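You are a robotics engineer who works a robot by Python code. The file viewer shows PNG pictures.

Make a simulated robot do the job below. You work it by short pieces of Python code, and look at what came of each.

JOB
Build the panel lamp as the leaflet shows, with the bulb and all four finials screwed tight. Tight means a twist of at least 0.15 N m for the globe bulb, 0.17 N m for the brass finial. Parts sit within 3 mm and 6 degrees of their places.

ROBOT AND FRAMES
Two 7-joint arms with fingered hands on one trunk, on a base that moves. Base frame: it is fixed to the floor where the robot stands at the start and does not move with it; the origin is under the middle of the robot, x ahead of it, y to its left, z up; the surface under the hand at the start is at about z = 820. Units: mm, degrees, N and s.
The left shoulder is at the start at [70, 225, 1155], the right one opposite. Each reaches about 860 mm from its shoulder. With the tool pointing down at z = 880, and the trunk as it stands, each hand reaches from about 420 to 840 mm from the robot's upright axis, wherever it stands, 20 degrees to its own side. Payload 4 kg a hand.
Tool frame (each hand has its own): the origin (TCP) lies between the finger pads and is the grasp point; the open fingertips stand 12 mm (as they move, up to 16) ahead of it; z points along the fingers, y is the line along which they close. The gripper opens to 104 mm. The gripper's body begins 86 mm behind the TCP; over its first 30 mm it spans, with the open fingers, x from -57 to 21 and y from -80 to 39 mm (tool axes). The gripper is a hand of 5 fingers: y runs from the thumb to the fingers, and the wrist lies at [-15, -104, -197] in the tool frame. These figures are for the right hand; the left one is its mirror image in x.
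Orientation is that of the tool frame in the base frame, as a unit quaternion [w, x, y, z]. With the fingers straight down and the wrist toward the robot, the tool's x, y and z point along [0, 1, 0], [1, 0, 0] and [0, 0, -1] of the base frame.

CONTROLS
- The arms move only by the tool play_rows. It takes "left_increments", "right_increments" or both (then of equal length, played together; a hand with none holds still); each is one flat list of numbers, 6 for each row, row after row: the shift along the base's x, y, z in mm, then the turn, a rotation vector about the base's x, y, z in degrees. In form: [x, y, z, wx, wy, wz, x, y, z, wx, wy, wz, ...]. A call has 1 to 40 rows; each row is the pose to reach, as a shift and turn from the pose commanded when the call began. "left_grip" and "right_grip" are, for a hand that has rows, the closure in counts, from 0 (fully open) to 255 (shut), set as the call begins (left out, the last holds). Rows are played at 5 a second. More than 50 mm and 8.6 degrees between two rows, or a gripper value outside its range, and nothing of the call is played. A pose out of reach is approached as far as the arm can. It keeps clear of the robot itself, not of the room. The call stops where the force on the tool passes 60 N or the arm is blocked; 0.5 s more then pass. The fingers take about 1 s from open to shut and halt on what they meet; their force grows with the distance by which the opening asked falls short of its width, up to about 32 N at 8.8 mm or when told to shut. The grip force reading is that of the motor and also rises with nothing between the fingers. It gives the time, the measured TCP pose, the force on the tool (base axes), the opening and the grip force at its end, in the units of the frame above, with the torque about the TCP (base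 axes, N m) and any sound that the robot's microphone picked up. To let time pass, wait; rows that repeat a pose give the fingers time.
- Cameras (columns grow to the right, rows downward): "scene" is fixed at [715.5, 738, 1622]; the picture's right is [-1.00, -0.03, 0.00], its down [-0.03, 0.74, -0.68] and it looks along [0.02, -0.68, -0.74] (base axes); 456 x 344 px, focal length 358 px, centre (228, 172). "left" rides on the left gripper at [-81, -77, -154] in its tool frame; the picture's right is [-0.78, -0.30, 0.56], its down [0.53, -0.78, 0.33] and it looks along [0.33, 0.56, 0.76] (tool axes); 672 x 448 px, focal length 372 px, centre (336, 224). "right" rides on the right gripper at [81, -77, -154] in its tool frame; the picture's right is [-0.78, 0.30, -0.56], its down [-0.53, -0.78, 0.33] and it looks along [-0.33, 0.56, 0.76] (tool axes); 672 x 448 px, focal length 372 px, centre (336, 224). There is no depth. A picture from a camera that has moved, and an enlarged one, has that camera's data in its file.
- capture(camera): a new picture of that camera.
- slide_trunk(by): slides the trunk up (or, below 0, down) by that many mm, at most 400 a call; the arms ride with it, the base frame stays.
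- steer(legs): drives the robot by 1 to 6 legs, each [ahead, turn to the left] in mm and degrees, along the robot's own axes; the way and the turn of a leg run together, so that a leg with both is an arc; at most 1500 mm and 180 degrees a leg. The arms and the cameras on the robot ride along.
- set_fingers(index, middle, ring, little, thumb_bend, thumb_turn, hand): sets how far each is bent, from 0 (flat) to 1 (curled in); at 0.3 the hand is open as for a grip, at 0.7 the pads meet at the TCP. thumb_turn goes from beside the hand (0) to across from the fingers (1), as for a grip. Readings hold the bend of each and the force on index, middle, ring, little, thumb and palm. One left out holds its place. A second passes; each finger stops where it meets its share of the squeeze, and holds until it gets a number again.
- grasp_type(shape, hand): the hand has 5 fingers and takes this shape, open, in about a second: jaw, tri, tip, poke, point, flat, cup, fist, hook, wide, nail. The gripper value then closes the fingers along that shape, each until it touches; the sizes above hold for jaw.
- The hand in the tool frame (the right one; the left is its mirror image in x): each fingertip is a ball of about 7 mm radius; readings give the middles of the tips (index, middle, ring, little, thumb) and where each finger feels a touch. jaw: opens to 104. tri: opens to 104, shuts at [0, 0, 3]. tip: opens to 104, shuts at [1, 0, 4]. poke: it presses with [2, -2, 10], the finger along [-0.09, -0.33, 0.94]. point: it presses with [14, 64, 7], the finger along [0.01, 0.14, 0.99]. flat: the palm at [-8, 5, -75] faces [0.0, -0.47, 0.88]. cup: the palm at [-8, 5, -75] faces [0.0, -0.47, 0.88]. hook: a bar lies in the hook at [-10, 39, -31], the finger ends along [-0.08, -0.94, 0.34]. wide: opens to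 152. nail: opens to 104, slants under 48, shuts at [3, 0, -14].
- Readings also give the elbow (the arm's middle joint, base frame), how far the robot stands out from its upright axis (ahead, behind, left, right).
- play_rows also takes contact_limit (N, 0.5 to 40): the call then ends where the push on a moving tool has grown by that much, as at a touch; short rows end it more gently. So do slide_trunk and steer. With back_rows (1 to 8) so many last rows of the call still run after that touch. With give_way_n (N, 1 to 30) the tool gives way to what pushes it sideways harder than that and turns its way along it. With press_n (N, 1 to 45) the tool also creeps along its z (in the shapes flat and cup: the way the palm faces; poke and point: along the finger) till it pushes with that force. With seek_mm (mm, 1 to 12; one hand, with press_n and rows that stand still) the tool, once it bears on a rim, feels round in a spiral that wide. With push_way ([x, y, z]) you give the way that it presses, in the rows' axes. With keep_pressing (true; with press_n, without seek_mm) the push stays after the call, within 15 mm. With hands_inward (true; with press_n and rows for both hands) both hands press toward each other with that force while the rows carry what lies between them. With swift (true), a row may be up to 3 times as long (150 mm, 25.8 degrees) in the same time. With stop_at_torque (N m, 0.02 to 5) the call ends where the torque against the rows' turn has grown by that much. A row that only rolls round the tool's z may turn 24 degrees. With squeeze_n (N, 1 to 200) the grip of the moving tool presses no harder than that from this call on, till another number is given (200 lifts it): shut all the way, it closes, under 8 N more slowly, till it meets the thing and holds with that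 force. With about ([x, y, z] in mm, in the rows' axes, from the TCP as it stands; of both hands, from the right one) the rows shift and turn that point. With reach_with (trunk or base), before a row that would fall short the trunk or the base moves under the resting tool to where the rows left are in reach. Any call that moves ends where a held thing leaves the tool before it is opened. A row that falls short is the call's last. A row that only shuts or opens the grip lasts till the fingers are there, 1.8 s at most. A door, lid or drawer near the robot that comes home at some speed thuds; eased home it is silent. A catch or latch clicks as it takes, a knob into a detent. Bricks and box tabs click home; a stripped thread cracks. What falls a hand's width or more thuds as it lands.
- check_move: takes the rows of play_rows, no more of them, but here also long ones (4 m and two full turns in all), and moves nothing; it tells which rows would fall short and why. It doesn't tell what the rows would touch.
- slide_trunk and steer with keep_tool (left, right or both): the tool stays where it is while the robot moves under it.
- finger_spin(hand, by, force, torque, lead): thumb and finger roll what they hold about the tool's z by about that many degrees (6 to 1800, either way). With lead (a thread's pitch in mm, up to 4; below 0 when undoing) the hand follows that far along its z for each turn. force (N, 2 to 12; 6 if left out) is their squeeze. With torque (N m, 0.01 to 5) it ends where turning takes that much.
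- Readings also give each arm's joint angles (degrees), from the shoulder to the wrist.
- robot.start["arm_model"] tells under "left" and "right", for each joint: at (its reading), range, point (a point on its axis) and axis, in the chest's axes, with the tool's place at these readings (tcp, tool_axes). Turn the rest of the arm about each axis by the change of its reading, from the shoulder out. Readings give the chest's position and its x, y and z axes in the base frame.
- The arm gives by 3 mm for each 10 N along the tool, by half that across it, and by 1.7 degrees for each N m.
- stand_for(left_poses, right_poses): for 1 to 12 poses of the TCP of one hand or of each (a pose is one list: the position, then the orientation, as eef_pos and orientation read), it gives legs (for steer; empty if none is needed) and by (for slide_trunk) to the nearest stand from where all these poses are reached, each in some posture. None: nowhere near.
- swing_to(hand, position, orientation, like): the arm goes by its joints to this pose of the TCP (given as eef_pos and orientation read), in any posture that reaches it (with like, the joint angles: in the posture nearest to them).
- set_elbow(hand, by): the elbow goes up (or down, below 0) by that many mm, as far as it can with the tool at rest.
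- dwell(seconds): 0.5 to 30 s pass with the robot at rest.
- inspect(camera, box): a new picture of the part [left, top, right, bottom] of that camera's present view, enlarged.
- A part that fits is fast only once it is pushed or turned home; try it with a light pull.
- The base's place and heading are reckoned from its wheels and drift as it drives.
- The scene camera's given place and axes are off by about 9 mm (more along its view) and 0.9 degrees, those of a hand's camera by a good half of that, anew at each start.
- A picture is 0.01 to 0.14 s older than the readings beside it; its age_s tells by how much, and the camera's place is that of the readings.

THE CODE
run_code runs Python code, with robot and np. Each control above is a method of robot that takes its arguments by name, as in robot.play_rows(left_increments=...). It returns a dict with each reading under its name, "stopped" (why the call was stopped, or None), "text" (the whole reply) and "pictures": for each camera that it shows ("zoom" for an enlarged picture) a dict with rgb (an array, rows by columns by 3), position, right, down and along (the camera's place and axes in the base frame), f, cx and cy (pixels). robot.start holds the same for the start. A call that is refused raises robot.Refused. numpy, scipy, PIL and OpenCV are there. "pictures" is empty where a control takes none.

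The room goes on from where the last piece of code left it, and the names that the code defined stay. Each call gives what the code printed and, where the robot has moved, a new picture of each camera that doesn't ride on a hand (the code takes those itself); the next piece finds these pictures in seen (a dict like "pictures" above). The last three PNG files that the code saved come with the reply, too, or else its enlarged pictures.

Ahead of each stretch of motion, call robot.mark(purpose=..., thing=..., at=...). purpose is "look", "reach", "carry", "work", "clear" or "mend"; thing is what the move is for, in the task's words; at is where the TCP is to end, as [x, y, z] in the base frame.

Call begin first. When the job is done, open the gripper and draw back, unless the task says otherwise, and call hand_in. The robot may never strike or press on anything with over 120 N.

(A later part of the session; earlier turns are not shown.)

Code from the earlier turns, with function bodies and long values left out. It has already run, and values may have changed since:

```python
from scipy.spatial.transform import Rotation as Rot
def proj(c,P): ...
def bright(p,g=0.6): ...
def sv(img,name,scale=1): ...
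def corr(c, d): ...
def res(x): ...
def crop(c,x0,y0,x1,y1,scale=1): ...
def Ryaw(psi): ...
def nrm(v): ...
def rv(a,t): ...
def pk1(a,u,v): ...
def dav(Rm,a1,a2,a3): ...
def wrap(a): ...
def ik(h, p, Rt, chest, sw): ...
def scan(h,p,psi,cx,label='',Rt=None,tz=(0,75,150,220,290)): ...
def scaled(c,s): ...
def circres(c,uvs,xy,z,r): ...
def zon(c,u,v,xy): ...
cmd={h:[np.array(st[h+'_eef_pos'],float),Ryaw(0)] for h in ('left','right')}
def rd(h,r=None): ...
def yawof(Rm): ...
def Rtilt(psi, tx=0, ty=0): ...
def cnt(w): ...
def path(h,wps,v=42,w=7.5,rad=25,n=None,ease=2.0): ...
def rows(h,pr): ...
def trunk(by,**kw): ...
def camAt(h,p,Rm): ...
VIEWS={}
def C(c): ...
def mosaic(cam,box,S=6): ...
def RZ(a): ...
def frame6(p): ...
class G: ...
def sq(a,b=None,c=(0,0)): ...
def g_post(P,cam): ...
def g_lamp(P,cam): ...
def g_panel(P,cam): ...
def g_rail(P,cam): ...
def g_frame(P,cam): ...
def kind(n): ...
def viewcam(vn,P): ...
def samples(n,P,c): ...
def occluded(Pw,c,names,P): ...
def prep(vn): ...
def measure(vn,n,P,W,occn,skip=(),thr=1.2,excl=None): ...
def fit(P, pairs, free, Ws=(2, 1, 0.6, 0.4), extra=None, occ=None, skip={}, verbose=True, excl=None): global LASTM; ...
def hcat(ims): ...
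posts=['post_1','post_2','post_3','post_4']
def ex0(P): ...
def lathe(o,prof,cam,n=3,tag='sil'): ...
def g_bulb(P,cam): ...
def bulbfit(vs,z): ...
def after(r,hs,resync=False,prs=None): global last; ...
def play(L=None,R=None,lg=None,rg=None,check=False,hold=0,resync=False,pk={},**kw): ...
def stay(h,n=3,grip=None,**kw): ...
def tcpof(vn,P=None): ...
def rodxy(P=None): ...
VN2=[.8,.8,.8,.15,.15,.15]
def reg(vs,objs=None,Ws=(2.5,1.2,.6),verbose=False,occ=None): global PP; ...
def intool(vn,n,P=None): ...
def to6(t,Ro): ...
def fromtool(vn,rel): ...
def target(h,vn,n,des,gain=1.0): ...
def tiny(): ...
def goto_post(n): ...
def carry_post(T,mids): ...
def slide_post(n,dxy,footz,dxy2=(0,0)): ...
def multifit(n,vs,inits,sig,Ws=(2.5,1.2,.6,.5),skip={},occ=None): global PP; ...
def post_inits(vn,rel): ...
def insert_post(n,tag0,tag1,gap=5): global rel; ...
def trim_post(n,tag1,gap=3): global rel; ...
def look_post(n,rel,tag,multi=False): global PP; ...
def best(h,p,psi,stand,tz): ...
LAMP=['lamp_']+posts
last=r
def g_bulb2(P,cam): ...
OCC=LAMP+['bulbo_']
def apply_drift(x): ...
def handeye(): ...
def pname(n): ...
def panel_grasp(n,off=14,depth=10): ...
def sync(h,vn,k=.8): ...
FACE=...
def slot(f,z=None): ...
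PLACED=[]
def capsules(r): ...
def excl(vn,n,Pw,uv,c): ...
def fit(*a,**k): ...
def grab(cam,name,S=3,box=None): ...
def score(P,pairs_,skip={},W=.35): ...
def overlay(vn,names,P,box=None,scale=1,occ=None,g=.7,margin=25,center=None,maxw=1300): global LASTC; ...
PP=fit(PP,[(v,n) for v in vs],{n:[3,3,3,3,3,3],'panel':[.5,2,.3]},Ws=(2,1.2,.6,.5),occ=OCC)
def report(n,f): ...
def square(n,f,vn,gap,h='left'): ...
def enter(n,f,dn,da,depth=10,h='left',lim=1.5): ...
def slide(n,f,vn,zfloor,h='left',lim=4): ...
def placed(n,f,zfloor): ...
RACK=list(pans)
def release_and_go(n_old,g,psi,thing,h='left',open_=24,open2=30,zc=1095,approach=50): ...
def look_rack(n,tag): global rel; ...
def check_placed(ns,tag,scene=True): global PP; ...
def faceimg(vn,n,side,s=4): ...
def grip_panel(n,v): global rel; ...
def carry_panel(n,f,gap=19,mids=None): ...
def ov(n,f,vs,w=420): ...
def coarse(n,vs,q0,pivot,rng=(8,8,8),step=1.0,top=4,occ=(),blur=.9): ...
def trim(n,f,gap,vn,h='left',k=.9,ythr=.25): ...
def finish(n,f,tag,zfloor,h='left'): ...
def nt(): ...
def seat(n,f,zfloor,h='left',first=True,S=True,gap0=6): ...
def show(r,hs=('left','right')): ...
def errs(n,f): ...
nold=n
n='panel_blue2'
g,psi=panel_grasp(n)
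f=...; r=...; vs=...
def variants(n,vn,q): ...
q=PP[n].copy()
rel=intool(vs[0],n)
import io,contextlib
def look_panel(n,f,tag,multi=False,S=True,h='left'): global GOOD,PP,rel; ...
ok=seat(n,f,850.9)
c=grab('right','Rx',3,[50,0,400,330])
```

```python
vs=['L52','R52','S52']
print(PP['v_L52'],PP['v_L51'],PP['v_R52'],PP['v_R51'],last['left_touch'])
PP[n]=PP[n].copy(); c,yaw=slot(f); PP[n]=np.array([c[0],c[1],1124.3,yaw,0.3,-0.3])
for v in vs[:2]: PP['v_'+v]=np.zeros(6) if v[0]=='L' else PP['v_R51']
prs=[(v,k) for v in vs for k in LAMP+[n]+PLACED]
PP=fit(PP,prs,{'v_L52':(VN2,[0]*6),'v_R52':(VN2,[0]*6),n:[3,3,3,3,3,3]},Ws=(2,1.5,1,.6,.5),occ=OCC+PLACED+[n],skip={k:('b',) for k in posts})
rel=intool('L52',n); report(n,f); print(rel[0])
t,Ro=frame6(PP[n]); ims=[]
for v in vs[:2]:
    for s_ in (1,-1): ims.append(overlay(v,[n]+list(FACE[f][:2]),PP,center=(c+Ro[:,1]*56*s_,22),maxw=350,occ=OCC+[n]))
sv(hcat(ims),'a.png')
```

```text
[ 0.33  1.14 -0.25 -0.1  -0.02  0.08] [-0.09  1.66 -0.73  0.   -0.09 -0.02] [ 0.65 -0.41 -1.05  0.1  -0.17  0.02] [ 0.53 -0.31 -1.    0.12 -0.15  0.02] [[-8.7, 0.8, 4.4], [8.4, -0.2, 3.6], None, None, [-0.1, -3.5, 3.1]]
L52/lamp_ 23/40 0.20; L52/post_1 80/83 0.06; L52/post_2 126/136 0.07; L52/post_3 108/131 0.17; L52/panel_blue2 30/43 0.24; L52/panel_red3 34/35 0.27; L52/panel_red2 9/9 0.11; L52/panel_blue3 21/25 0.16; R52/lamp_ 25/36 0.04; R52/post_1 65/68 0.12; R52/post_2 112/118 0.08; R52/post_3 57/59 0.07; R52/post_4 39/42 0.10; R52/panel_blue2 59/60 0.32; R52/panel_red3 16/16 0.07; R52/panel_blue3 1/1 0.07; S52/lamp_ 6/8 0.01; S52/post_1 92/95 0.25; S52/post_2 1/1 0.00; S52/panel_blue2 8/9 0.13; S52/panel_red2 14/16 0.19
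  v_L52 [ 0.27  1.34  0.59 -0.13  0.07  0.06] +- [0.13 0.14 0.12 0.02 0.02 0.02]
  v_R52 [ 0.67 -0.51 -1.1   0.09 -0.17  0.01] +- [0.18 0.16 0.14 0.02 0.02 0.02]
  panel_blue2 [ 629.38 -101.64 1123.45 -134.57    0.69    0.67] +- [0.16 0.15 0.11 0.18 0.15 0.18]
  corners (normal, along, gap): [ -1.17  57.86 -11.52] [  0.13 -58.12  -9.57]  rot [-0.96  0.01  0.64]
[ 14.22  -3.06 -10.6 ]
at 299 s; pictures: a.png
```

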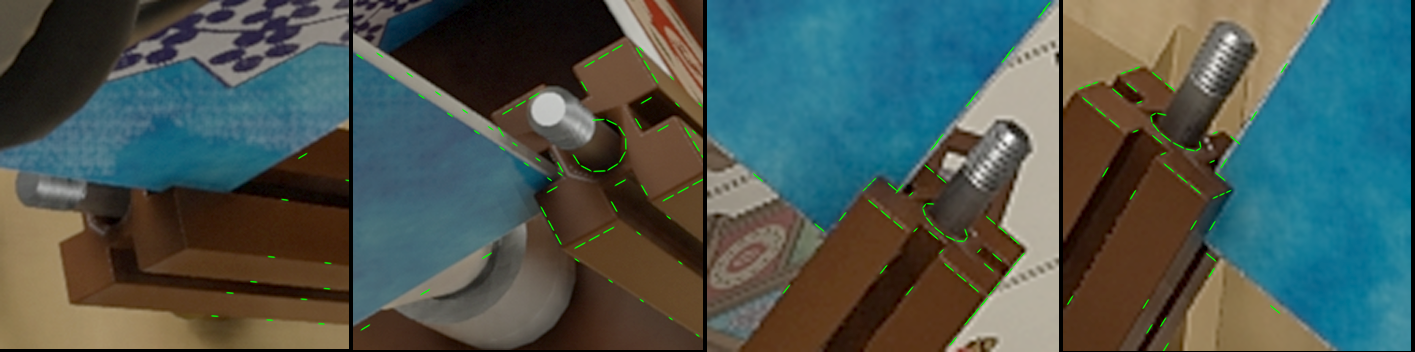

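```python
rel=(np.array([14.2,-1.4,-12.2]),intool('L51',n,dict(PP,**{n:np.array([627.17,-101.46,1137.29,-135.14,0.28,-0.27])}))[1])
tg=nt(); vs=look_panel(n,f,tg,True); m,e=errs(n,f); ov(n,f,vs[:2],500)
```

```text
L53/panel_blue2 39/45 0.13; R53/panel_blue2 50/50 0.21; S53/panel_blue2 8/9 0.05
  panel_blue2 [ 628.45 -103.74 1123.99 -133.81    1.88    0.41] +- [0.11 0.12 0.1  0.12 0.1  0.1 ]
  corners (normal, along, gap): [ -1.44  57.62 -11.58] [  1.44 -58.3   -8.34]  rot [-1.61  1.06  1.41]
  in tool [ 15.37  -0.77 -10.05] tcp-cmd [ 0.17 -0.59  2.03]
at 299 s; pictures: a.png
```

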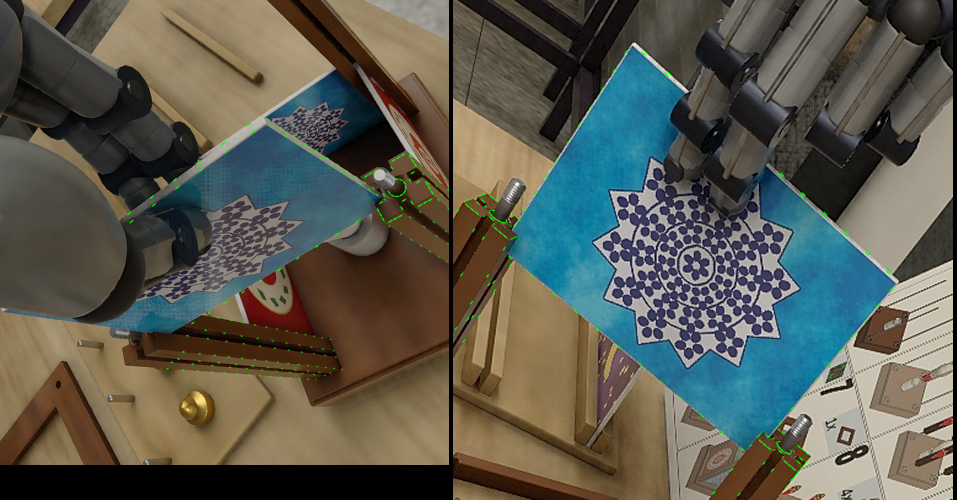

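```python
print(tcpof('L53')[0],rd('left')[0],cmd['left'][0],tcpof('L51')[0],VIEWS['L51']['tcp'][0])
print(np.degrees(Rot.from_matrix(tcpof('L53')[1]@tcpof('L51')[1].T).as_rotvec()))
sv(overlay('L53',[n]+LAMP+PLACED,PP,box=[0,0,1344,1044],scale=1.1,occ=OCC+PLACED+[n]),'a.png')
```

```text
[ 617.02  -93.88 1113.49] [ 616.   -93.7 1113.4] [ 616.85  -93.29 1111.46] [ 616.02  -93.05 1124.78] [ 614.8  -92.9 1126.4]
[ 0.1  -0.13 -0.08]
at 299 s; pictures: a.png
```

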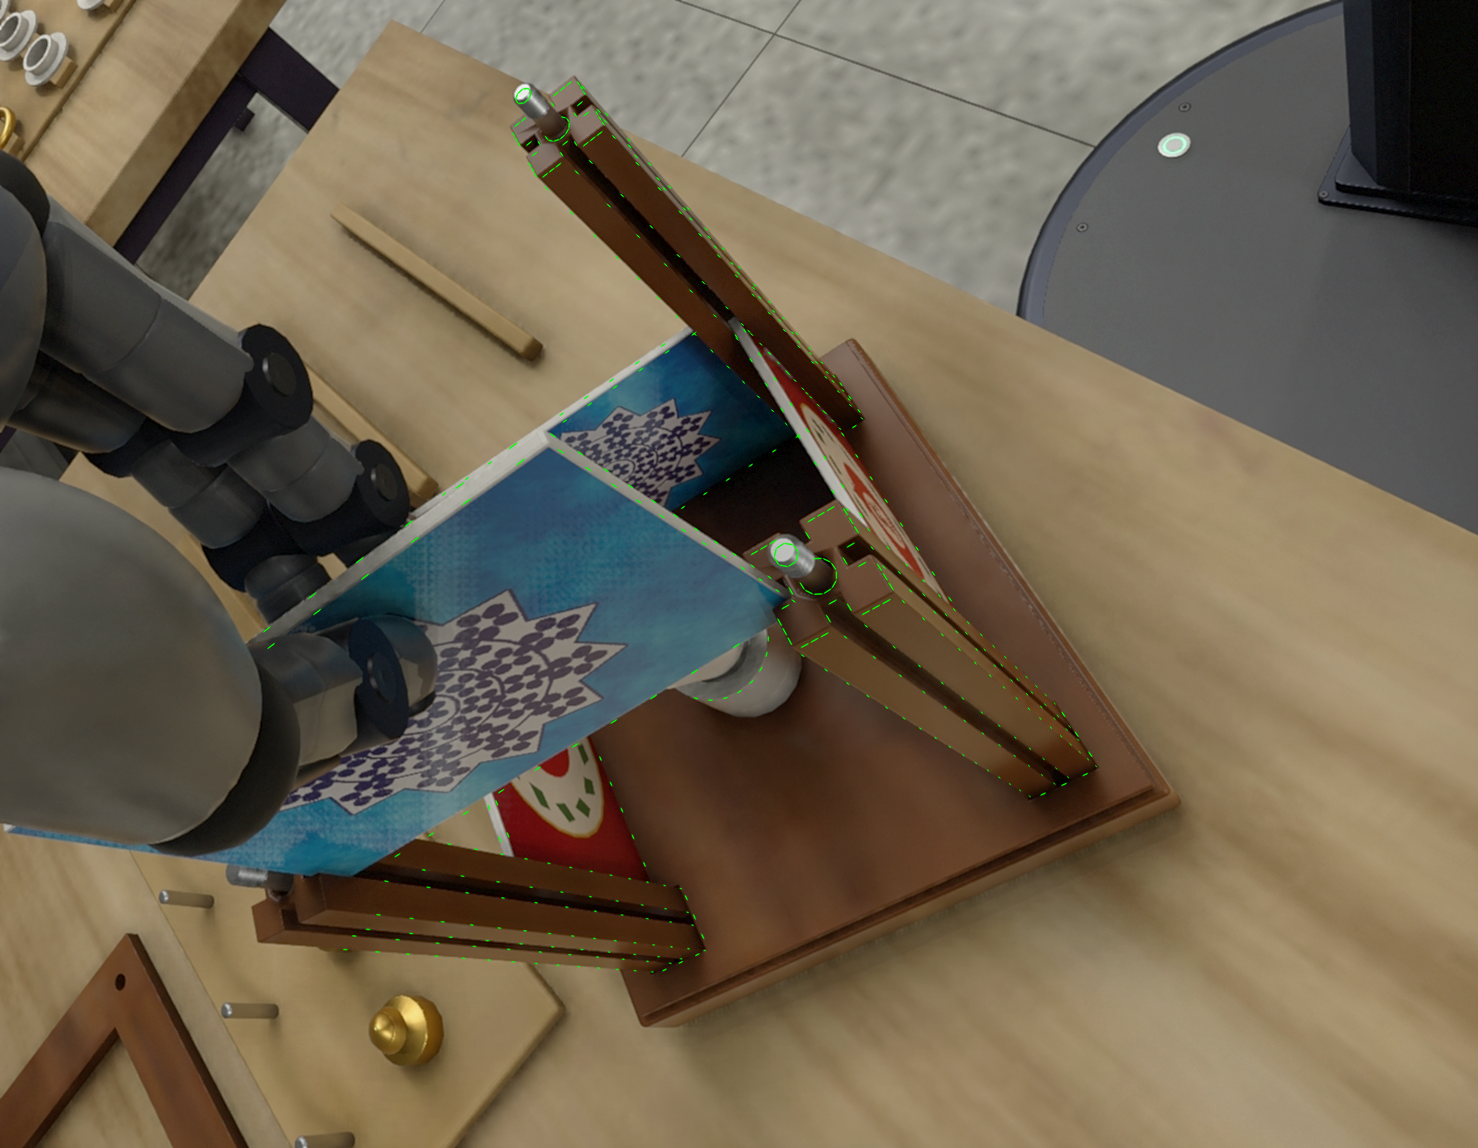

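```python
def joint(n,vs,own,Ws=(1.5,1,.6,.5),verbose=True):
    global PP,rel,GOOD
    fr={k:[.3,.3,.05,1.5,.12,.12] for k in posts}; fr[n]=[3,3,3,3,3,3]; fr['lamp_']=[.3,.3,.01,.3,.02,.02]
    for v in vs:
        if VIEWS[v]['cam']!='scene': fr['v_'+v]=([.5,.5,.5,.1,.1,.1],PP['v_'+v]*.5)
    PP=fit(PP,[(v,k) for v in vs for k in LAMP+[n]],fr,Ws=Ws,occ=OCC+PLACED+[n],skip={k:('b',) for k in posts},verbose=verbose)
    rel=intool(own,n)
Pbak=dict(PP)
PP['v_L53']=PP['v_L51']*0; PP[n]=fromtool('L53',(np.array([14.2,-1.4,-12.2]),intool('L51',n,dict(PP,**{n:np.array([627.17,-101.46,1137.29,-135.14,0.28,-0.27])}))[1]))
joint(n,vs,'L53',Ws=(2.5,2,1.5,1,.6,.5)); report(n,f); print(rel[0],tcpof('L53')[0])
t,Ro=frame6(PP[n]); c,yaw=slot(f)
sv(hcat([overlay('L53',[n]+LAMP,PP,center=(c-Ro[:,1]*35+[0,0,35],45),maxw=650,occ=OCC+[n]),overlay('R53',[n]+LAMP,PP,center=(c+[0,0,35],85),maxw=750,occ=OCC+[n])]),'a.png')
```

```text
L53/lamp_ 39/40 0.13; L53/post_1 82/86 0.04; L53/post_2 127/136 0.06; L53/post_3 125/131 0.08; L53/panel_blue2 44/45 0.18; R53/lamp_ 24/36 0.04; R53/post_1 66/68 0.09; R53/post_2 113/118 0.09; R53/post_3 57/59 0.07; R53/post_4 38/41 0.11; R53/panel_blue2 50/50 0.27; S53/lamp_ 6/8 0.05; S53/post_1 96/98 0.13; S53/post_2 1/1 0.03; S53/panel_blue2 8/9 0.05
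  post_1 [ 673.73 -147.4   847.36   42.05   -0.06    0.11] +- [0.1  0.21 0.04 0.23 0.06 0.04]
  post_2 [582.32 -54.6  847.43  44.08   0.07  -0.05] +- [0.14 0.21 0.04 0.21 0.06 0.04]
  post_3 [ 489.3  -145.97  847.56   44.49   -0.02   -0.01] +- [0.18 0.22 0.04 0.19 0.06 0.05]
  post_4 [ 580.76 -238.95  847.47   44.19    0.06   -0.06] +- [0.25 0.25 0.05 0.39 0.08 0.08]
  panel_blue2 [ 629.12 -102.79 1123.97 -134.41    1.42    0.64] +- [0.14 0.17 0.1  0.13 0.1  0.12]
  lamp_ [ 581.61 -146.62  850.93   44.44    0.01    0.05] +- [0.08 0.13 0.01 0.05 0.02 0.02]
  v_L53 [ 1.28  2.2   0.37 -0.05 -0.1  -0.04] +- [0.16 0.19 0.15 0.03 0.03 0.03]
  v_R53 [ 0.46 -0.16 -0.92  0.13 -0.14  0.02] +- [0.34 0.28 0.28 0.03 0.03 0.03]
  corners (normal, along, gap): [ -0.63  57.64 -11.49] [  0.28 -58.32  -8.55]  rot [-1.45  0.56  0.44]
[ 15.01  -1.27 -11.37] [ 617.53  -93.65 1112.2 ]
at 299 s; pictures: a.png
```

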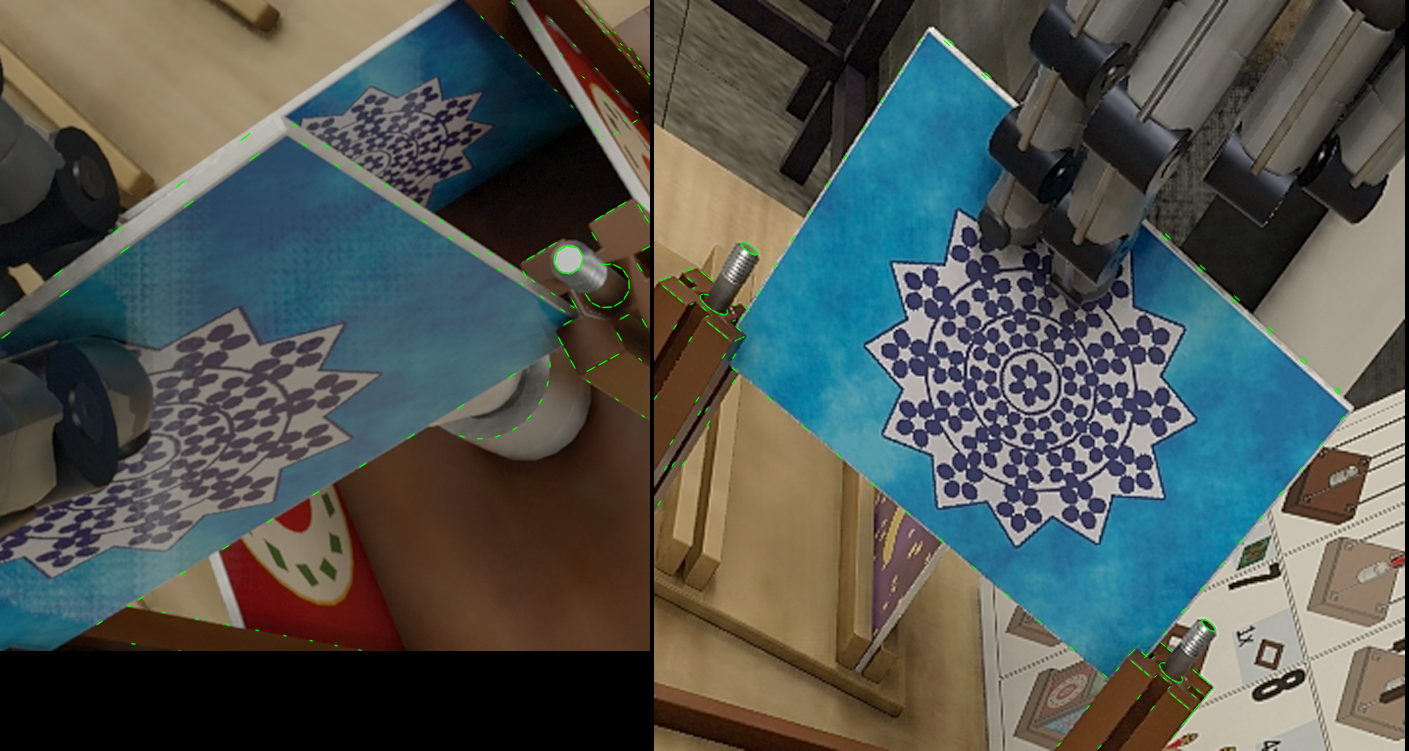

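```python
r=slide(n,f,'L53',850.9)
c=grab('right','Rx',3,[50,0,400,330]); sv(bright(c,.75),'b.png',.5)
```

```text
17 rows: ['every row is in reach']
left: [615.  -93.7 931. ] yaw -136.6 F [0.3, 0.0, 0.4] T [-0.03, -0.01, 0.0] open 0.0 ff [5.3, 5.9, 0.0, 0.1, 11.5, 0.0] elbow [538.9, 253.2, 1126.2]
   t 307.3 STOP stopped in row 17 (left hand): the force on the tool changed by as much as was asked; the  
bottom z about 853.2501015597356
at 307 s; pictures: scene, b.png
```

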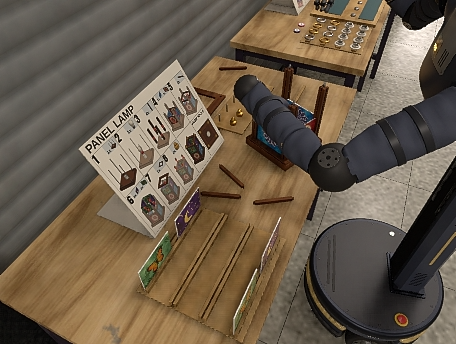

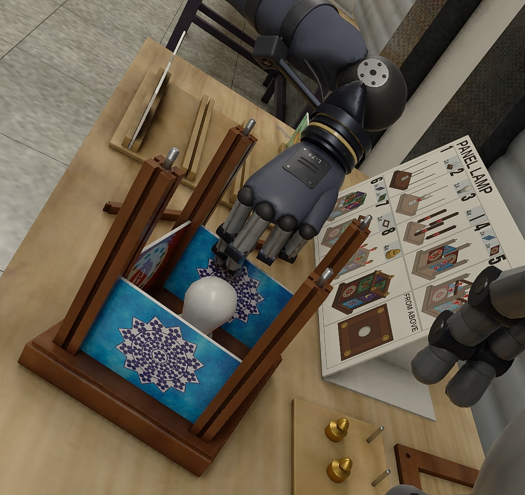

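```python
placed(n,f,850.9); nold=n
def rail_grasp(n,psi0,h='left',z=843):
    q=PP[n]; psi=psi0+((q[3]-psi0+90)%180-90); sg=1 if h=='left' else -1
    g=np.array([q[0],q[1],z])-sg*14*Ryaw(psi)[:,0]; return g,psi
def look_rail(n,tag,h='left'):
    global rel,PP
    v=h[0].upper()+tag; grab(h,v,3,[224,0,672,448] if h=='left' else [0,0,448,448])
    others=[k for k in ('rail_A','rail_B','rail_C','rail_D') if k not in PLACED]
    reg([v],RACK+others+LAMP+['frame_'],Ws=(3,2,1.2,.6),occ=RACK+OCC+PLACED)
    print([(m['n'],len(m['idx']),m['tot']) for m in LASTM],PP['v_'+v])
    rel=intool(v,n); print('in tool',rel[0],'yaw',yawof(tcpof(v)[1]),PP[n][3],'tcp-cmd',tcpof(v)[0]-cmd[h][0]); return v
n='rail_A'; g,psi=rail_grasp(n,-135); PP[n][3]=psi
r=release_and_go('blue panel',g,psi,'rail',open2=28)
if r:
    tg=nt(); v=look_rail(n,tg); vs=check_placed([nold],tg); print(r['left_fingertips'])
    sv(hcat([overlay(v,[n],PP,box=[0,200,1000,1100],scale=.6),bright(crop(VIEWS['S'+tg],0,0,2000,2000,.7),.75)]),'a.png')
```

```text
18 rows: ['every row is in reach']
left: [615.  -93.7 930.6] yaw -136.6 F [-0.4, 0.6, -0.2] T [0.02, -0.01, -0.02] open 25.1 ff [0.0, 0.0, 0.0, 0.0, 0.0, 0.1] elbow [538.9, 253.2, 1126.2]
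left: [736.   15.6 841.2] yaw -138.7 F [-0.4, -0.4, 0.7] T [-0.02, 0.02, 0.01] open 28.8 ff [0.1, 0.0, 0.1, 0.1, 0.0, 0.0] elbow [550.2, 180.8, 1143.5]
[('rail_A', 38, 38), ('rail_B', 34, 35), ('rail_C', 56, 57), ('lamp_', 7, 7), ('post_2', 19, 19)] [ 1.32  1.38 -1.26 -0.04 -0.1   0.02]
in tool [14.24 -0.   20.28] yaw -138.43786031621724 -138.65178119929192 tcp-cmd [-0.12  0.22 -3.3 ]
[('R54', 'panel_blue2', 25, 27)]
   lamp_ [ 581.62 -146.54  850.93   44.47    0.01    0.05]
   post_1 [ 673.34 -147.54  847.36   44.44    0.     -0.03]
   post_2 [582.36 -54.5  847.45  44.12   0.03  -0.05]
   post_3 [ 489.31 -145.86  847.52   44.17   -0.04   -0.01]
   post_4 [ 580.78 -238.89  847.44   44.21    0.04   -0.04]
   panel_blue2 [ 628.26 -100.89  940.51 -134.98    0.59   -0.1 ]
[[-8.9, 20.7, 3.4], [7.9, 22.2, 2.4], [24.8, -7.4, -55.1], [36.6, -8.9, -62.6], [0.0, -21.2, 3.0]]
at 313 s; pictures: scene, a.png
```

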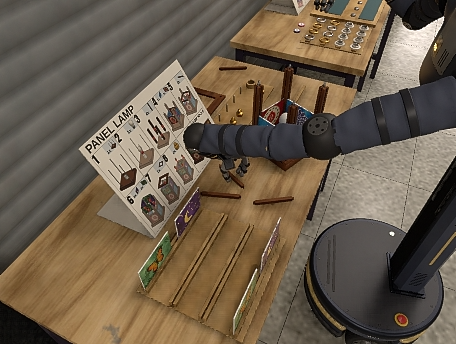

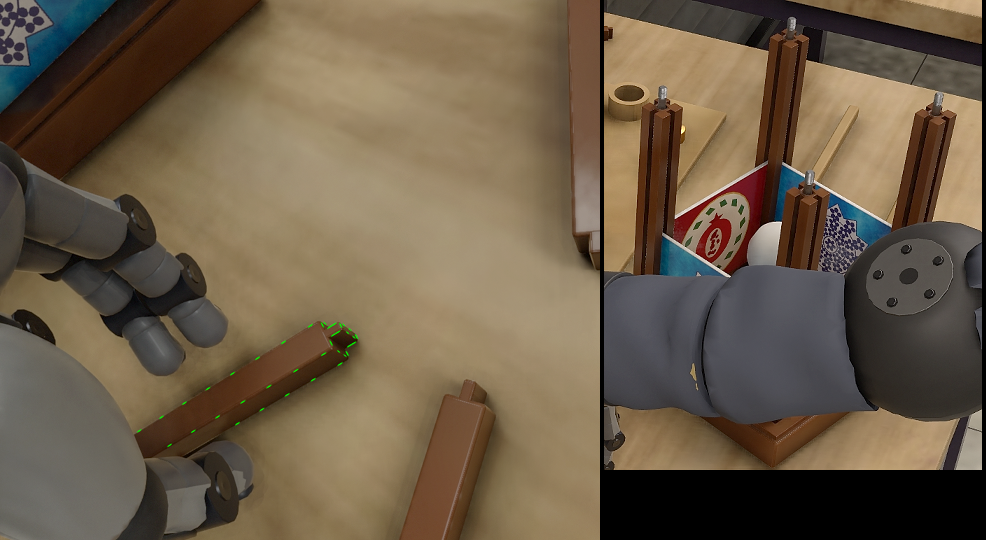

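```python
def grip_rail(n,v,h='left',touch=True,depth=11.3):
    global rel
    p,Rm=tcpof(v); t=rel[0]; sg=1 if h=='left' else -1; K=h[0].upper()
    robot.mark(purpose='reach',thing='rail',at=[float(p[0]),float(p[1]),832.])
    d=Rm@np.array([(t[0]-14*sg) if abs(t[0]-14*sg)>1.5 else 0,(t[1]+.3) if abs(t[1]+.3)>.7 else 0,0]); p0=cmd[h][0]
    if touch:
        r=play(**{K:[(p0+d-[0,0,t[2]-15],None,4),(p0+d-[0,0,t[2]-8],None,1)]},contact_limit=2,pk=dict(ease=.5),**{h[0]+'g':cnt(22)})
        print('moved down',p0[2]-cmd[h][0][2],'-> underside at tool z',t[2]-(p0[2]-cmd[h][0][2]),r[h+'_fingertips'])
        r=play(**{K:[(cmd[h][0]+[0,0,.6],None,2)]},pk=dict(ease=.2),hold=3,squeeze_n=12,**{h[0]+'g':255})
    else:
        r=play(**{K:[(p0+d-[0,0,t[2]-depth],None,3)]},contact_limit=3,pk=dict(ease=1),**{h[0]+'g':cnt(22)})
        r=stay(h,4,255,squeeze_n=12)
    rel=(t-Rm.T@(cmd[h][0]-p0),rel[1]); print(r.get(h+'_touch'),rel[0])
    return min(r[h+'_finger forces'][i] for i in (0,1,4))>1.5
ok=grip_rail(n,v)
c=grab('left','Lx',3,[224,150,560,400]); sv(bright(c,.75),'a.png',.7)
```

```text
left: [736.9  15.2 832.1] yaw -138.7 F [0.0, 0.3, 2.6] T [0.07, -0.04, 0.0] open 22.3 ff [0.1, 0.0, 0.0, 0.0, 2.5, 0.0] elbow [550.3, 169.1, 1144.0]
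   t 315.2 STOP stopped in row 8 (left hand): the force on the tool changed by as much as was asked; the c 
moved down 10.895901734428094 -> underside at tool z 9.388333333333271 [[-7.9, 18.2, 3.6], [8.6, 18.0, 3.9], [24.8, -7.4, -55.1], [35.5, -7.3, -61.1], [0.1, -18.7, 3.4]]
left: [736.8  15.1 832.1] yaw -138.5 F [0.1, -0.4, -0.8] T [0.01, 0.0, -0.03] open 7.5 ff [5.5, 5.2, 0.0, 0.0, 10.8, 0.0] elbow [550.1, 170.7, 1142.5]
[[-9.8, 6.5, 3.2], [8.6, 5.6, 4.5], None, None, [-0.6, -4.3, 3.0]] [14.24  0.05  9.99]
at 317 s; pictures: scene, a.png
```

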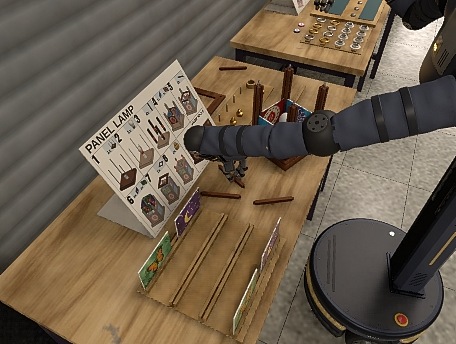

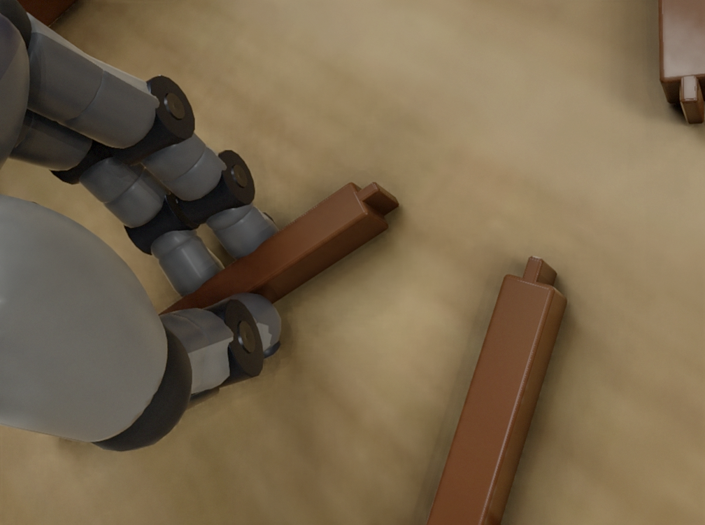

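```python
def carry_rail(n,f,gap=19,h='left',yawadd=0):
    c,yaw=slot(f); yaw+=yawadd; Rt=Ryaw(yaw); g=c+[0,0,gap]-Rt@rel[0]
    robot.mark(purpose='carry',thing='rail',at=[float(g[0]),float(g[1]),951.])
    p0=cmd[h][0]; y0=yawof(cmd[h][1]); hi=g[2]+32; yaw=y0+wrap(yaw-y0)
    L_=np.linalg.norm((p0-PP['lamp_'][:3])[:2]); s=max(0,(L_-175)/np.linalg.norm((g-p0)[:2]))
    wp=[(p0+[0,0,25],None,20),(np.append(p0[:2]+s*(g-p0)[:2],hi),y0+max(s,.5)*(yaw-y0)),(np.append(g[:2],hi),yaw),(g,yaw,12)]
    a={h[0].upper():wp}
    if play(**a,check=True): return play(**a,hold=2)
if ok:
    f='NR'; r=carry_rail(n,f)
    if r: vs=look_panel(n,f,nt(),True); sv(hcat([overlay(v,[n]+list(FACE[f][:2]),PP,center=(slot(f)[0]+[0,0,15],80),maxw=650,occ=OCC+[n]) for v in vs[:2]]),'a.png')
```

```text
18 rows: ['every row is in reach']
left: [ 524.3 -182.9 1071.4] yaw -135.6 F [0.8, 0.7, -0.1] T [-0.02, 0.02, 0.02] open 7.3 ff [5.8, 5.2, 0.0, 0.1, 11.2, 0.0] elbow [566.8, 174.8, 1186.7]
L55/rail_A 33/33 0.07; R55/rail_A 47/51 0.15
  rail_A [ 535.91 -191.52 1060.59 -133.58    2.08   -1.75] +- [0.09 0.11 0.07 0.14 0.36 0.34]
  corners (normal, along, gap): [-3.32 58.52 16.21] [  0.77 -58.41  16.56]  rot [-0.21  2.71  2.  ]
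  in tool [14.63 -1.21 10.58] tcp-cmd [-0.19  0.23 -1.97]
at 321 s; pictures: scene, a.png
```

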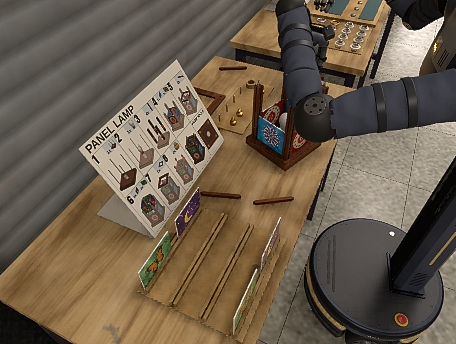

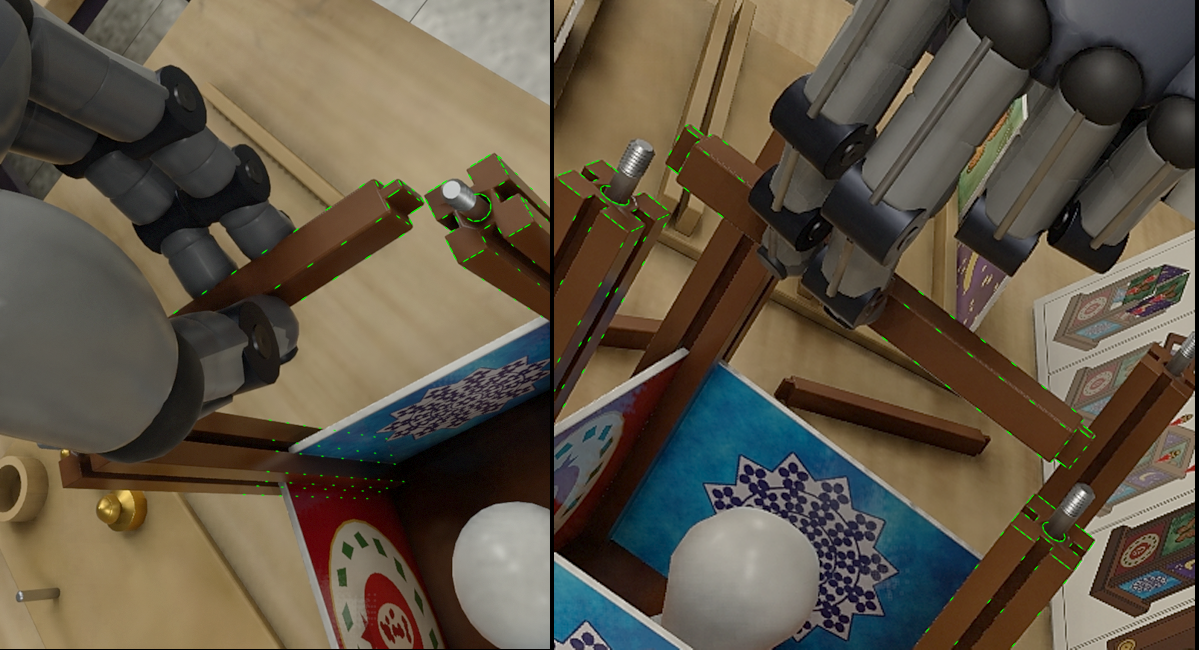

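```python
def finish(n,f,tag,zfloor,h='left'):
    m,e=errs(n,f)
    r=enter(n,f,-m[0]*.9,-m[1]*.8,h=h,depth=10 if kind(n)=='panel' else 7)
    vs=look_panel(n,f,tag,h=h); m,e=errs(n,f)
    if max(abs(e[0][0]),abs(e[1][0]))>=1.0:
        joint(n,vs,vs[0],Ws=(2,1.5,1,.6,.5),verbose=False); report(n,f); m,e=errs(n,f)
    if GOOD and not r['stopped'] and max(e[0][2],e[1][2])<-3 and max(abs(e[0][0]),abs(e[1][0]))<1.2:
        r=slide(n,f,h[0].upper()+tag,zfloor,h=h); tiny(); return True
    ov(n,f,vs); return False
ok=seat(n,f,940.9,S=False); print(ok)
c=grab('right','Rx',3,[50,0,400,330]); sv(bright(c,.75),'b.png',.5)
```

```text
left: [ 525.1 -183.6 1060.4] yaw -137.5 F [0.3, 0.8, -0.3] T [-0.01, 0.01, -0.02] open 7.1 ff [5.9, 5.2, 0.0, 0.0, 11.2, 0.1] elbow [565.0, 177.9, 1174.3]
L56/rail_A 29/32 0.07; R56/rail_A 50/53 0.15
  rail_A [ 535.23 -193.63 1049.99 -135.52    0.09   -0.16] +- [0.1  0.11 0.08 0.14 0.35 0.35]
  corners (normal, along, gap): [ 0.62 59.58  5.82] [  0.74 -57.42   5.74]  rot [0.04 0.18 0.06]
  in tool [14.47 -1.2  10.62] tcp-cmd [ 0.18 -1.16 -2.15]
left: [ 523.7 -181.5 1049.2] yaw -137.5 F [0.8, -0.3, -0.3] T [0.02, 0.01, 0.01] open 7.1 ff [5.8, 5.2, 0.1, 0.1, 11.2, 0.0] elbow [564.4, 180.3, 1166.4]
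L57/rail_A 23/26 0.09; R57/rail_A 42/46 0.11
  rail_A [ 534.44 -192.33 1037.69 -135.58    0.69   -0.82] +- [0.11 0.12 0.08 0.15 0.47 0.49]
  corners (normal, along, gap): [ 0.34 58.11 -6.44] [  0.33 -58.89  -6.6 ]  rot [ 0.08  1.07 -0.  ]
  in tool [14.44 -1.61 10.12] tcp-cmd [-0.75 -1.24 -2.2 ]
13 rows: ['every row is in reach']
left: [ 524.6 -183.2  953.3] yaw -137.5 F [0.0, -0.2, 1.8] T [0.0, -0.01, 0.01] open 6.2 ff [5.5, 6.4, 0.1, 0.0, 11.9, 0.1] elbow [542.6, 186.5, 1124.8]
   t 330.5 STOP stopped in row 13 (left hand): the force on the tool changed by as much as was asked; the  
bottom z about 943.088413185992
True
at 330 s; pictures: scene, a.png, b.png
```

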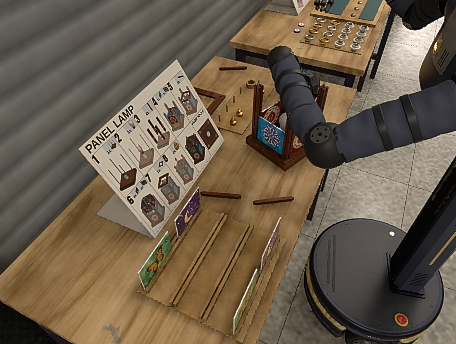

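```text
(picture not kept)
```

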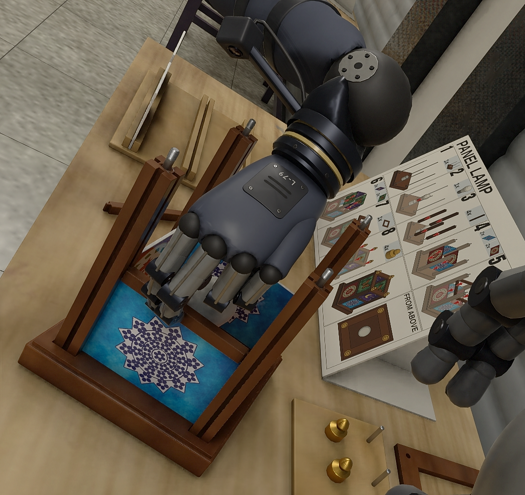

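```python
placed(n,f,940.9); nold=n
n='rail_B'; g,psi=rail_grasp(n,-90); PP[n][3]=psi
r=release_and_go('rail',g,psi,'rail',open_=26,open2=28)
if r:
    tg=nt(); v=look_rail(n,tg); vs=check_placed([nold],tg)
    sv(hcat([overlay(v,[n],PP,box=[0,200,1000,1100],scale=.5),bright(crop(VIEWS['R'+tg],0,0,2000,2000,.5),.75)]),'b.png')
    if abs(PP[nold][2]-941)<1.5 and abs(rel[0][1])<4 and abs(rel[0][0]-14)<4 and grip_rail(n,v):
        f='FR'; r=carry_rail(n,f)
        if r: vs=look_panel(n,f,nt(),True); sv(hcat([overlay(v,[n]+list(FACE[f][:2]),PP,center=(slot(f)[0]+[0,0,15],80),maxw=500,occ=OCC+[n]) for v in vs]),'a.png')
```

```text
21 rows: ['every row is in reach']
left: [ 524.4 -182.6  953.3] yaw -137.5 F [-0.2, 0.7, -0.3] T [-0.01, -0.01, 0.0] open 26.9 ff [0.1, 0.0, 0.0, 0.1, 0.0, 0.0] elbow [542.6, 186.5, 1124.8]
left: [757.7  81.  842.9] yaw -94.0 F [-0.2, 0.6, -0.6] T [0.01, 0.01, 0.04] open 28.9 ff [0.0, 0.0, 0.0, 0.1, 0.0, 0.0] elbow [513.1, 317.1, 1119.1]
[('panel_moonF', 3, 3), ('rail_B', 37, 38), ('rail_C', 46, 46)] [ 0.61  0.96 -0.32 -0.08  0.01 -0.03]
in tool [14.6   0.08 22.54] yaw -93.86091324939972 -94.22774400422173 tcp-cmd [-0.57  0.05 -1.04]
[('R58', 'rail_A', 45, 49), ('S58', 'rail_A', 37, 40)]
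   lamp_ [ 581.61 -146.57  850.93   44.42    0.01    0.05]
   post_1 [ 673.28 -147.58  847.34   44.6     0.01   -0.02]
   post_2 [582.23 -54.51 847.44  44.25   0.02  -0.02]
   post_3 [ 489.65 -145.97  847.54   45.21   -0.04    0.01]
   post_4 [ 580.79 -238.86  847.44   44.2     0.05   -0.05]
   rail_A [ 534.78 -192.06  941.76 -136.1     0.37   -0.41]
left: [758.6  81.  832.3] yaw -94.0 F [0.0, -0.3, -0.4] T [-0.01, -0.01, 0.03] open 24.0 ff [0.0, 0.1, 0.0, 0.0, 0.3, 0.0] elbow [508.6, 312.3, 1113.5]
   t 338.7 STOP stopped in row 7 (left hand): the force on the tool changed by as much as was asked; the c 
moved down 10.699802123221389 -> underside at tool z 11.842250000000021 [[-7.6, 17.7, 3.8], [9.2, 17.5, 3.7], [25.0, -7.1, -55.2], [36.0, -8.7, -61.8], [-0.5, -17.8, 2.9]]
left: [759.6  81.9 832.9] yaw -94.0 F [-0.2, -0.3, 0.3] T [0.0, -0.01, -0.02] open 6.6 ff [4.8, 6.6, 0.1, 0.0, 11.2, 0.0] elbow [508.6, 312.3, 1113.5]
[[-7.9, 4.9, 3.2], [8.1, 5.3, 3.3], None, None, [-0.2, -5.1, 3.0]] [14.59  0.09 12.44]
18 rows: ['every row is in reach']
left: [ 615.3 -203.8 1076.3] yaw -45.4 F [-0.2, 1.0, -0.8] T [0.01, 0.01, 0.01] open 6.2 ff [4.8, 5.8, 0.0, 0.1, 10.5, 0.0] elbow [571.3, 180.4, 1187.3]
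L59/rail_B 29/31 0.06; R59/rail_B 47/54 0.14; S59/rail_B 37/40 0.06
  rail_B [ 626.14 -193.02 1062.75  -41.94   -1.43    1.5 ] +- [0.07 0.07 0.06 0.05 0.27 0.3 ]
  corners (normal, along, gap): [-4.26 58.02 16.52] [  2.68 -58.7   20.74]  rot [-2.07  0.1   3.4 ]
  in tool [14.35 -1.7  12.29] tcp-cmd [ 0.65 -0.71 -0.44]
at 345 s; pictures: scene, b.png, a.png
```

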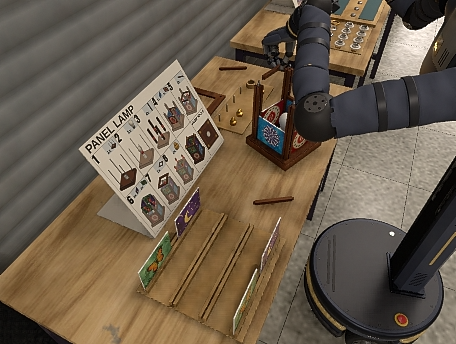

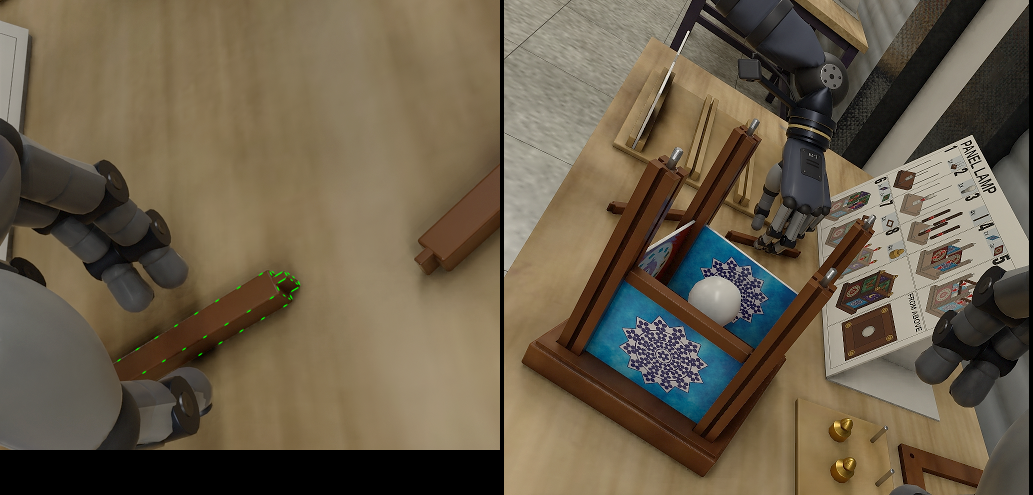

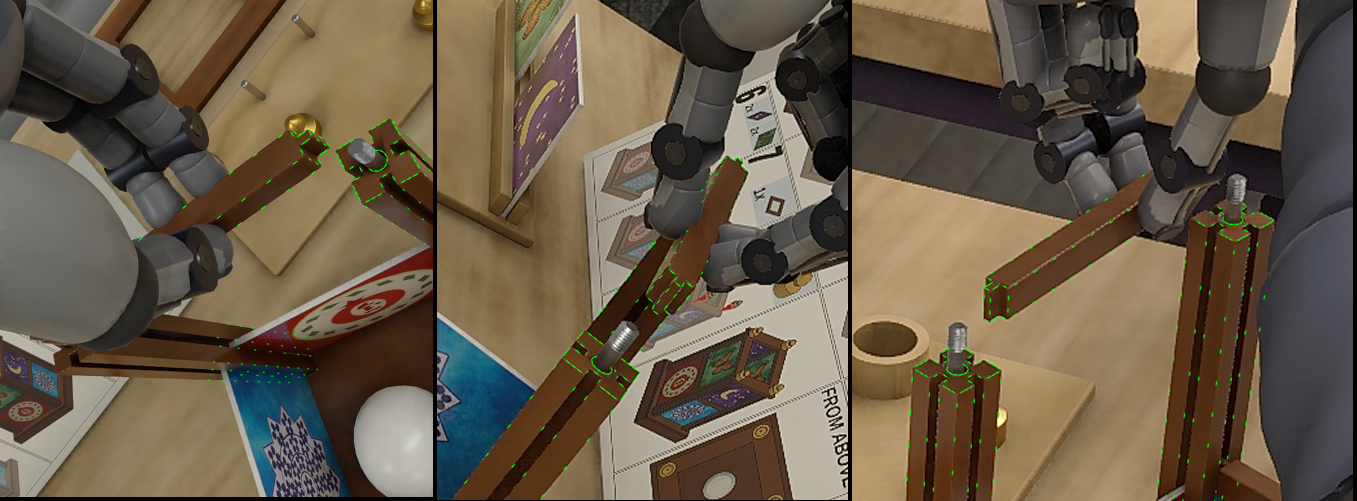

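```python
ok=seat(n,f,941.3); print(ok)
c=grab('right','Rx',3,[50,0,400,330]); sv(bright(c,.75),'b.png',.4)
```

```text
left: [ 615.8 -203.9 1060.9] yaw -48.3 F [0.6, 0.3, 0.5] T [-0.02, 0.02, -0.02] open 6.2 ff [4.7, 5.8, 0.1, 0.0, 10.5, 0.1] elbow [570.1, 179.3, 1184.9]
L60/rail_B 29/31 0.08; R60/rail_B 42/49 0.27; S60/rail_B 37/40 0.07
  rail_B [ 626.96 -192.68 1048.42  -44.84    0.06    0.21] +- [0.07 0.07 0.07 0.06 0.3  0.3 ]
  corners (normal, along, gap): [-0.96 58.98  4.2 ] [  0.05 -58.01   4.41]  rot [-0.11  0.19  0.49]
  in tool [14.43 -1.61 12.57] tcp-cmd [ 0.66 -0.12 -1.85]
left: [ 615.9 -205.2 1060. ] yaw -48.9 F [-0.2, -1.2, 0.5] T [-0.01, 0.01, -0.03] open 6.2 ff [4.7, 5.9, 0.1, 0.0, 10.6, 0.0] elbow [573.4, 181.1, 1185.4]
L61/rail_B 29/31 0.05; R61/rail_B 41/47 0.24; S61/rail_B 39/41 0.06
  rail_B [ 627.4  -193.62 1046.44  -45.23    0.14    0.02] +- [0.07 0.07 0.07 0.06 0.31 0.3 ]
  corners (normal, along, gap): [ 0.42 58.63  2.41] [  0.63 -58.37   2.23]  rot [0.09 0.12 0.1 ]
  in tool [14.4  -1.72 12.21] tcp-cmd [ 1.24 -0.55 -2.2 ]
left: [ 615.5 -205.1 1051.2] yaw -49.2 F [-1.0, 0.7, 0.6] T [-0.01, 0.02, 0.03] open 5.3 ff [4.6, 6.9, 0.0, 0.0, 11.8, 0.0] elbow [568.6, 186.1, 1178.3]
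L62/rail_B 22/26 0.04; R62/rail_B 33/39 0.18; S62/rail_B 32/35 0.09
  rail_B [ 627.07 -193.84 1038.96  -46.17    1.87   -0.93] +- [0.1  0.09 0.12 0.08 0.39 0.37]
  corners (normal, along, gap): [ 1.32 58.21 -3.16] [ -0.41 -58.71  -7.17]  rot [ 1.97  0.7  -0.84]
  in tool [14.66 -1.69 12.11] tcp-cmd [ 1.05 -1.14 -0.58]
  corners (normal, along, gap): [ 0.3  58.17 -3.12] [ -0.29 -58.76  -7.2 ]  rot [ 2.    0.7  -0.28]
13 rows: ['every row is in reach']
left: [ 615.2 -205.2  954.8] yaw -48.7 F [0.6, -0.3, 0.7] T [0.05, -0.01, -0.01] open 5.4 ff [4.6, 7.0, 0.0, 0.0, 11.0, 0.0] elbow [545.0, 196.0, 1131.9]
   t 354.4 STOP stopped in row 13 (left hand): the force on the tool changed by as much as was asked; the  
bottom z about 942.9402524449878
True
at 354 s; pictures: scene, a.png, b.png
```

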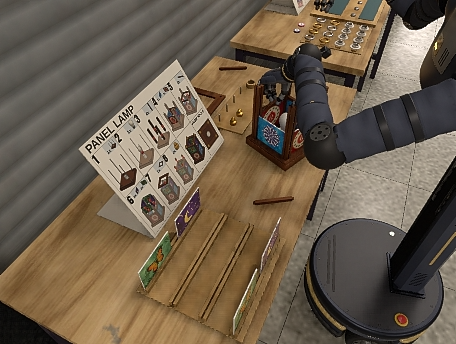

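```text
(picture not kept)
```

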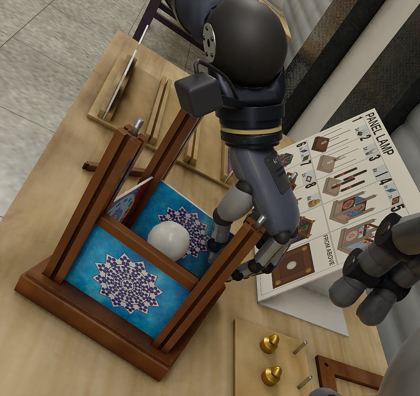

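```python
def release_and_go(n_old,g,psi,thing,h='left',open_=24,open2=30,zc=1095,approach=50,extra={}):
    p0=cmd[h][0]; y0=yawof(cmd[h][1]); psi=y0+wrap(psi-y0)
    s=[s for s in np.linspace(.3,1,36) if np.linalg.norm((p0+s*(g-p0)-PP['lamp_'][:3])[:2])>190][0]
    mid=p0+s*(g-p0); mid[2]=zc
    wp=[(p0+[0,0,25],None,20),(np.append(p0[:2],zc-5),None,35),(mid,y0+max(s,.5)*(psi-y0)),(g+[0,0,approach+30],psi),(g+[0,0,approach],psi,30),(g,psi,16)]
    a={h[0].upper():wp}; a.update(extra)
    if not play(**a,check=True): return None
    robot.mark(purpose='clear',thing=n_old,at=[float(p0[0]),float(p0[1]),float(zc)])
    stay(h,2,cnt(open_))
    robot.mark(purpose='reach',thing=thing,at=[float(v) for v in g])
    return play(**a,**{h[0]+'g':cnt(open2)},hold=2)
placed(n,f,941.5); nold=n
n='rail_C'; g,psi=rail_grasp(n,-80); PP[n][3]=psi
r=release_and_go('rail',g,psi,'rail',open_=26,open2=28)
if r:
    tg=nt(); v=look_rail(n,tg); vs=check_placed([nold],tg)
    sv(hcat([overlay(v,[n],PP,box=[0,200,1000,1100],scale=.4),bright(crop(VIEWS['R'+tg],0,0,2000,2000,.4),.75)]),'b.png')
    if abs(PP[nold][2]-941.5)<1.5 and abs(rel[0][1])<4 and abs(rel[0][0]-14)<4 and grip_rail(n,v):
        f='NL'; r=carry_rail(n,f)
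        if r: vs=look_panel(n,f,nt(),True); sv(hcat([overlay(v,[n]+list(FACE[f][:2]),PP,center=(slot(f)[0]+[0,0,15],80),maxw=450,occ=OCC+[n]) for v in vs]),'a.png')
```

```text
21 rows: ['every row is in reach']
left: [ 614.8 -204.   954.1] yaw -48.7 F [0.3, 0.1, 0.7] T [0.02, -0.01, -0.02] open 26.1 ff [0.0, 0.0, 0.0, 0.0, 0.1, 0.0] elbow [547.4, 195.9, 1130.6]
left: [610.   92.1 841.7] yaw -79.3 F [-0.5, -0.4, -0.3] T [0.02, 0.0, 0.01] open 27.9 ff [0.0, 0.0, 0.0, 0.1, 0.1, 0.0] elbow [428.5, 432.4, 1141.2]
[('rail_C', 37, 39), ('lamp_', 8, 8), ('post_2', 26, 27)] [ 0.32  0.32 -1.    0.03  0.   -0.04]
in tool [13.77 -0.58 21.01] yaw -79.24175304881747 -79.6016220369404 tcp-cmd [ 0.48 -0.58 -2.47]
[('S63', 'rail_B', 34, 40)]
   lamp_ [ 581.55 -146.56  850.93   44.42    0.01    0.06]
   post_1 [ 673.16 -147.36  847.27   44.26    0.1     0.03]
   post_2 [582.26 -54.66 847.37  44.54   0.01  -0.  ]
   post_3 [ 489.75 -145.98  847.56   45.28   -0.05   -0.04]
   post_4 [ 580.58 -238.7   847.45   44.94   -0.03   -0.05]
   rail_B [ 627.35 -193.47  940.33  -45.79   -0.28    0.13]
left: [608.6  93.1 832. ] yaw -79.3 F [0.3, -0.2, 0.3] T [-0.06, 0.03, 0.01] open 21.5 ff [0.2, 0.5, 0.1, 0.0, 0.0, 0.0] elbow [429.2, 429.0, 1134.9]
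   t 363.1 STOP stopped in row 8 (left hand): the force on the tool changed by as much as was asked; the c 
moved down 10.989345072499418 -> underside at tool z 10.024999999999974 [[-8.3, 18.0, 3.9], [9.0, 17.6, 4.6], [24.8, -7.3, -54.8], [35.7, -8.8, -61.8], [0.4, -18.7, 2.4]]
left: [608.8  93.2 832.4] yaw -79.3 F [0.8, -0.6, 0.6] T [0.01, 0.02, 0.01] open 2.8 ff [7.0, 5.3, 0.0, 0.0, 12.0, 0.0] elbow [429.2, 429.0, 1134.9]
[[-9.1, 4.7, 4.6], [8.8, 4.4, 4.6], None, None, [-0.3, -6.4, 2.6]] [13.7  -0.57 10.63]
16 rows: ['every row is in reach']
left: [ 525.9 -109.4 1073.3] yaw -45.4 F [-0.3, 0.8, -0.5] T [-0.03, -0.01, -0.02] open 3.2 ff [6.6, 5.0, 0.0, 0.0, 11.7, 0.0] elbow [560.3, 251.0, 1165.7]
L64/rail_C 29/31 0.06; R64/rail_C 35/37 0.11; S64/rail_C 37/39 0.09
  rail_C [ 536.62  -99.47 1061.18  -47.36    1.48    0.56] +- [0.05 0.07 0.06 0.05 0.28 0.26]
  corners (normal, along, gap): [ 1.85 59.51 17.59] [ -1.9  -57.42  16.38]  rot [ 0.62  1.46 -1.83]
  in tool [14.46 -1.27 11.33] tcp-cmd [ 0.72 -0.27 -1.26]
at 369 s; pictures: scene, b.png, a.png
```

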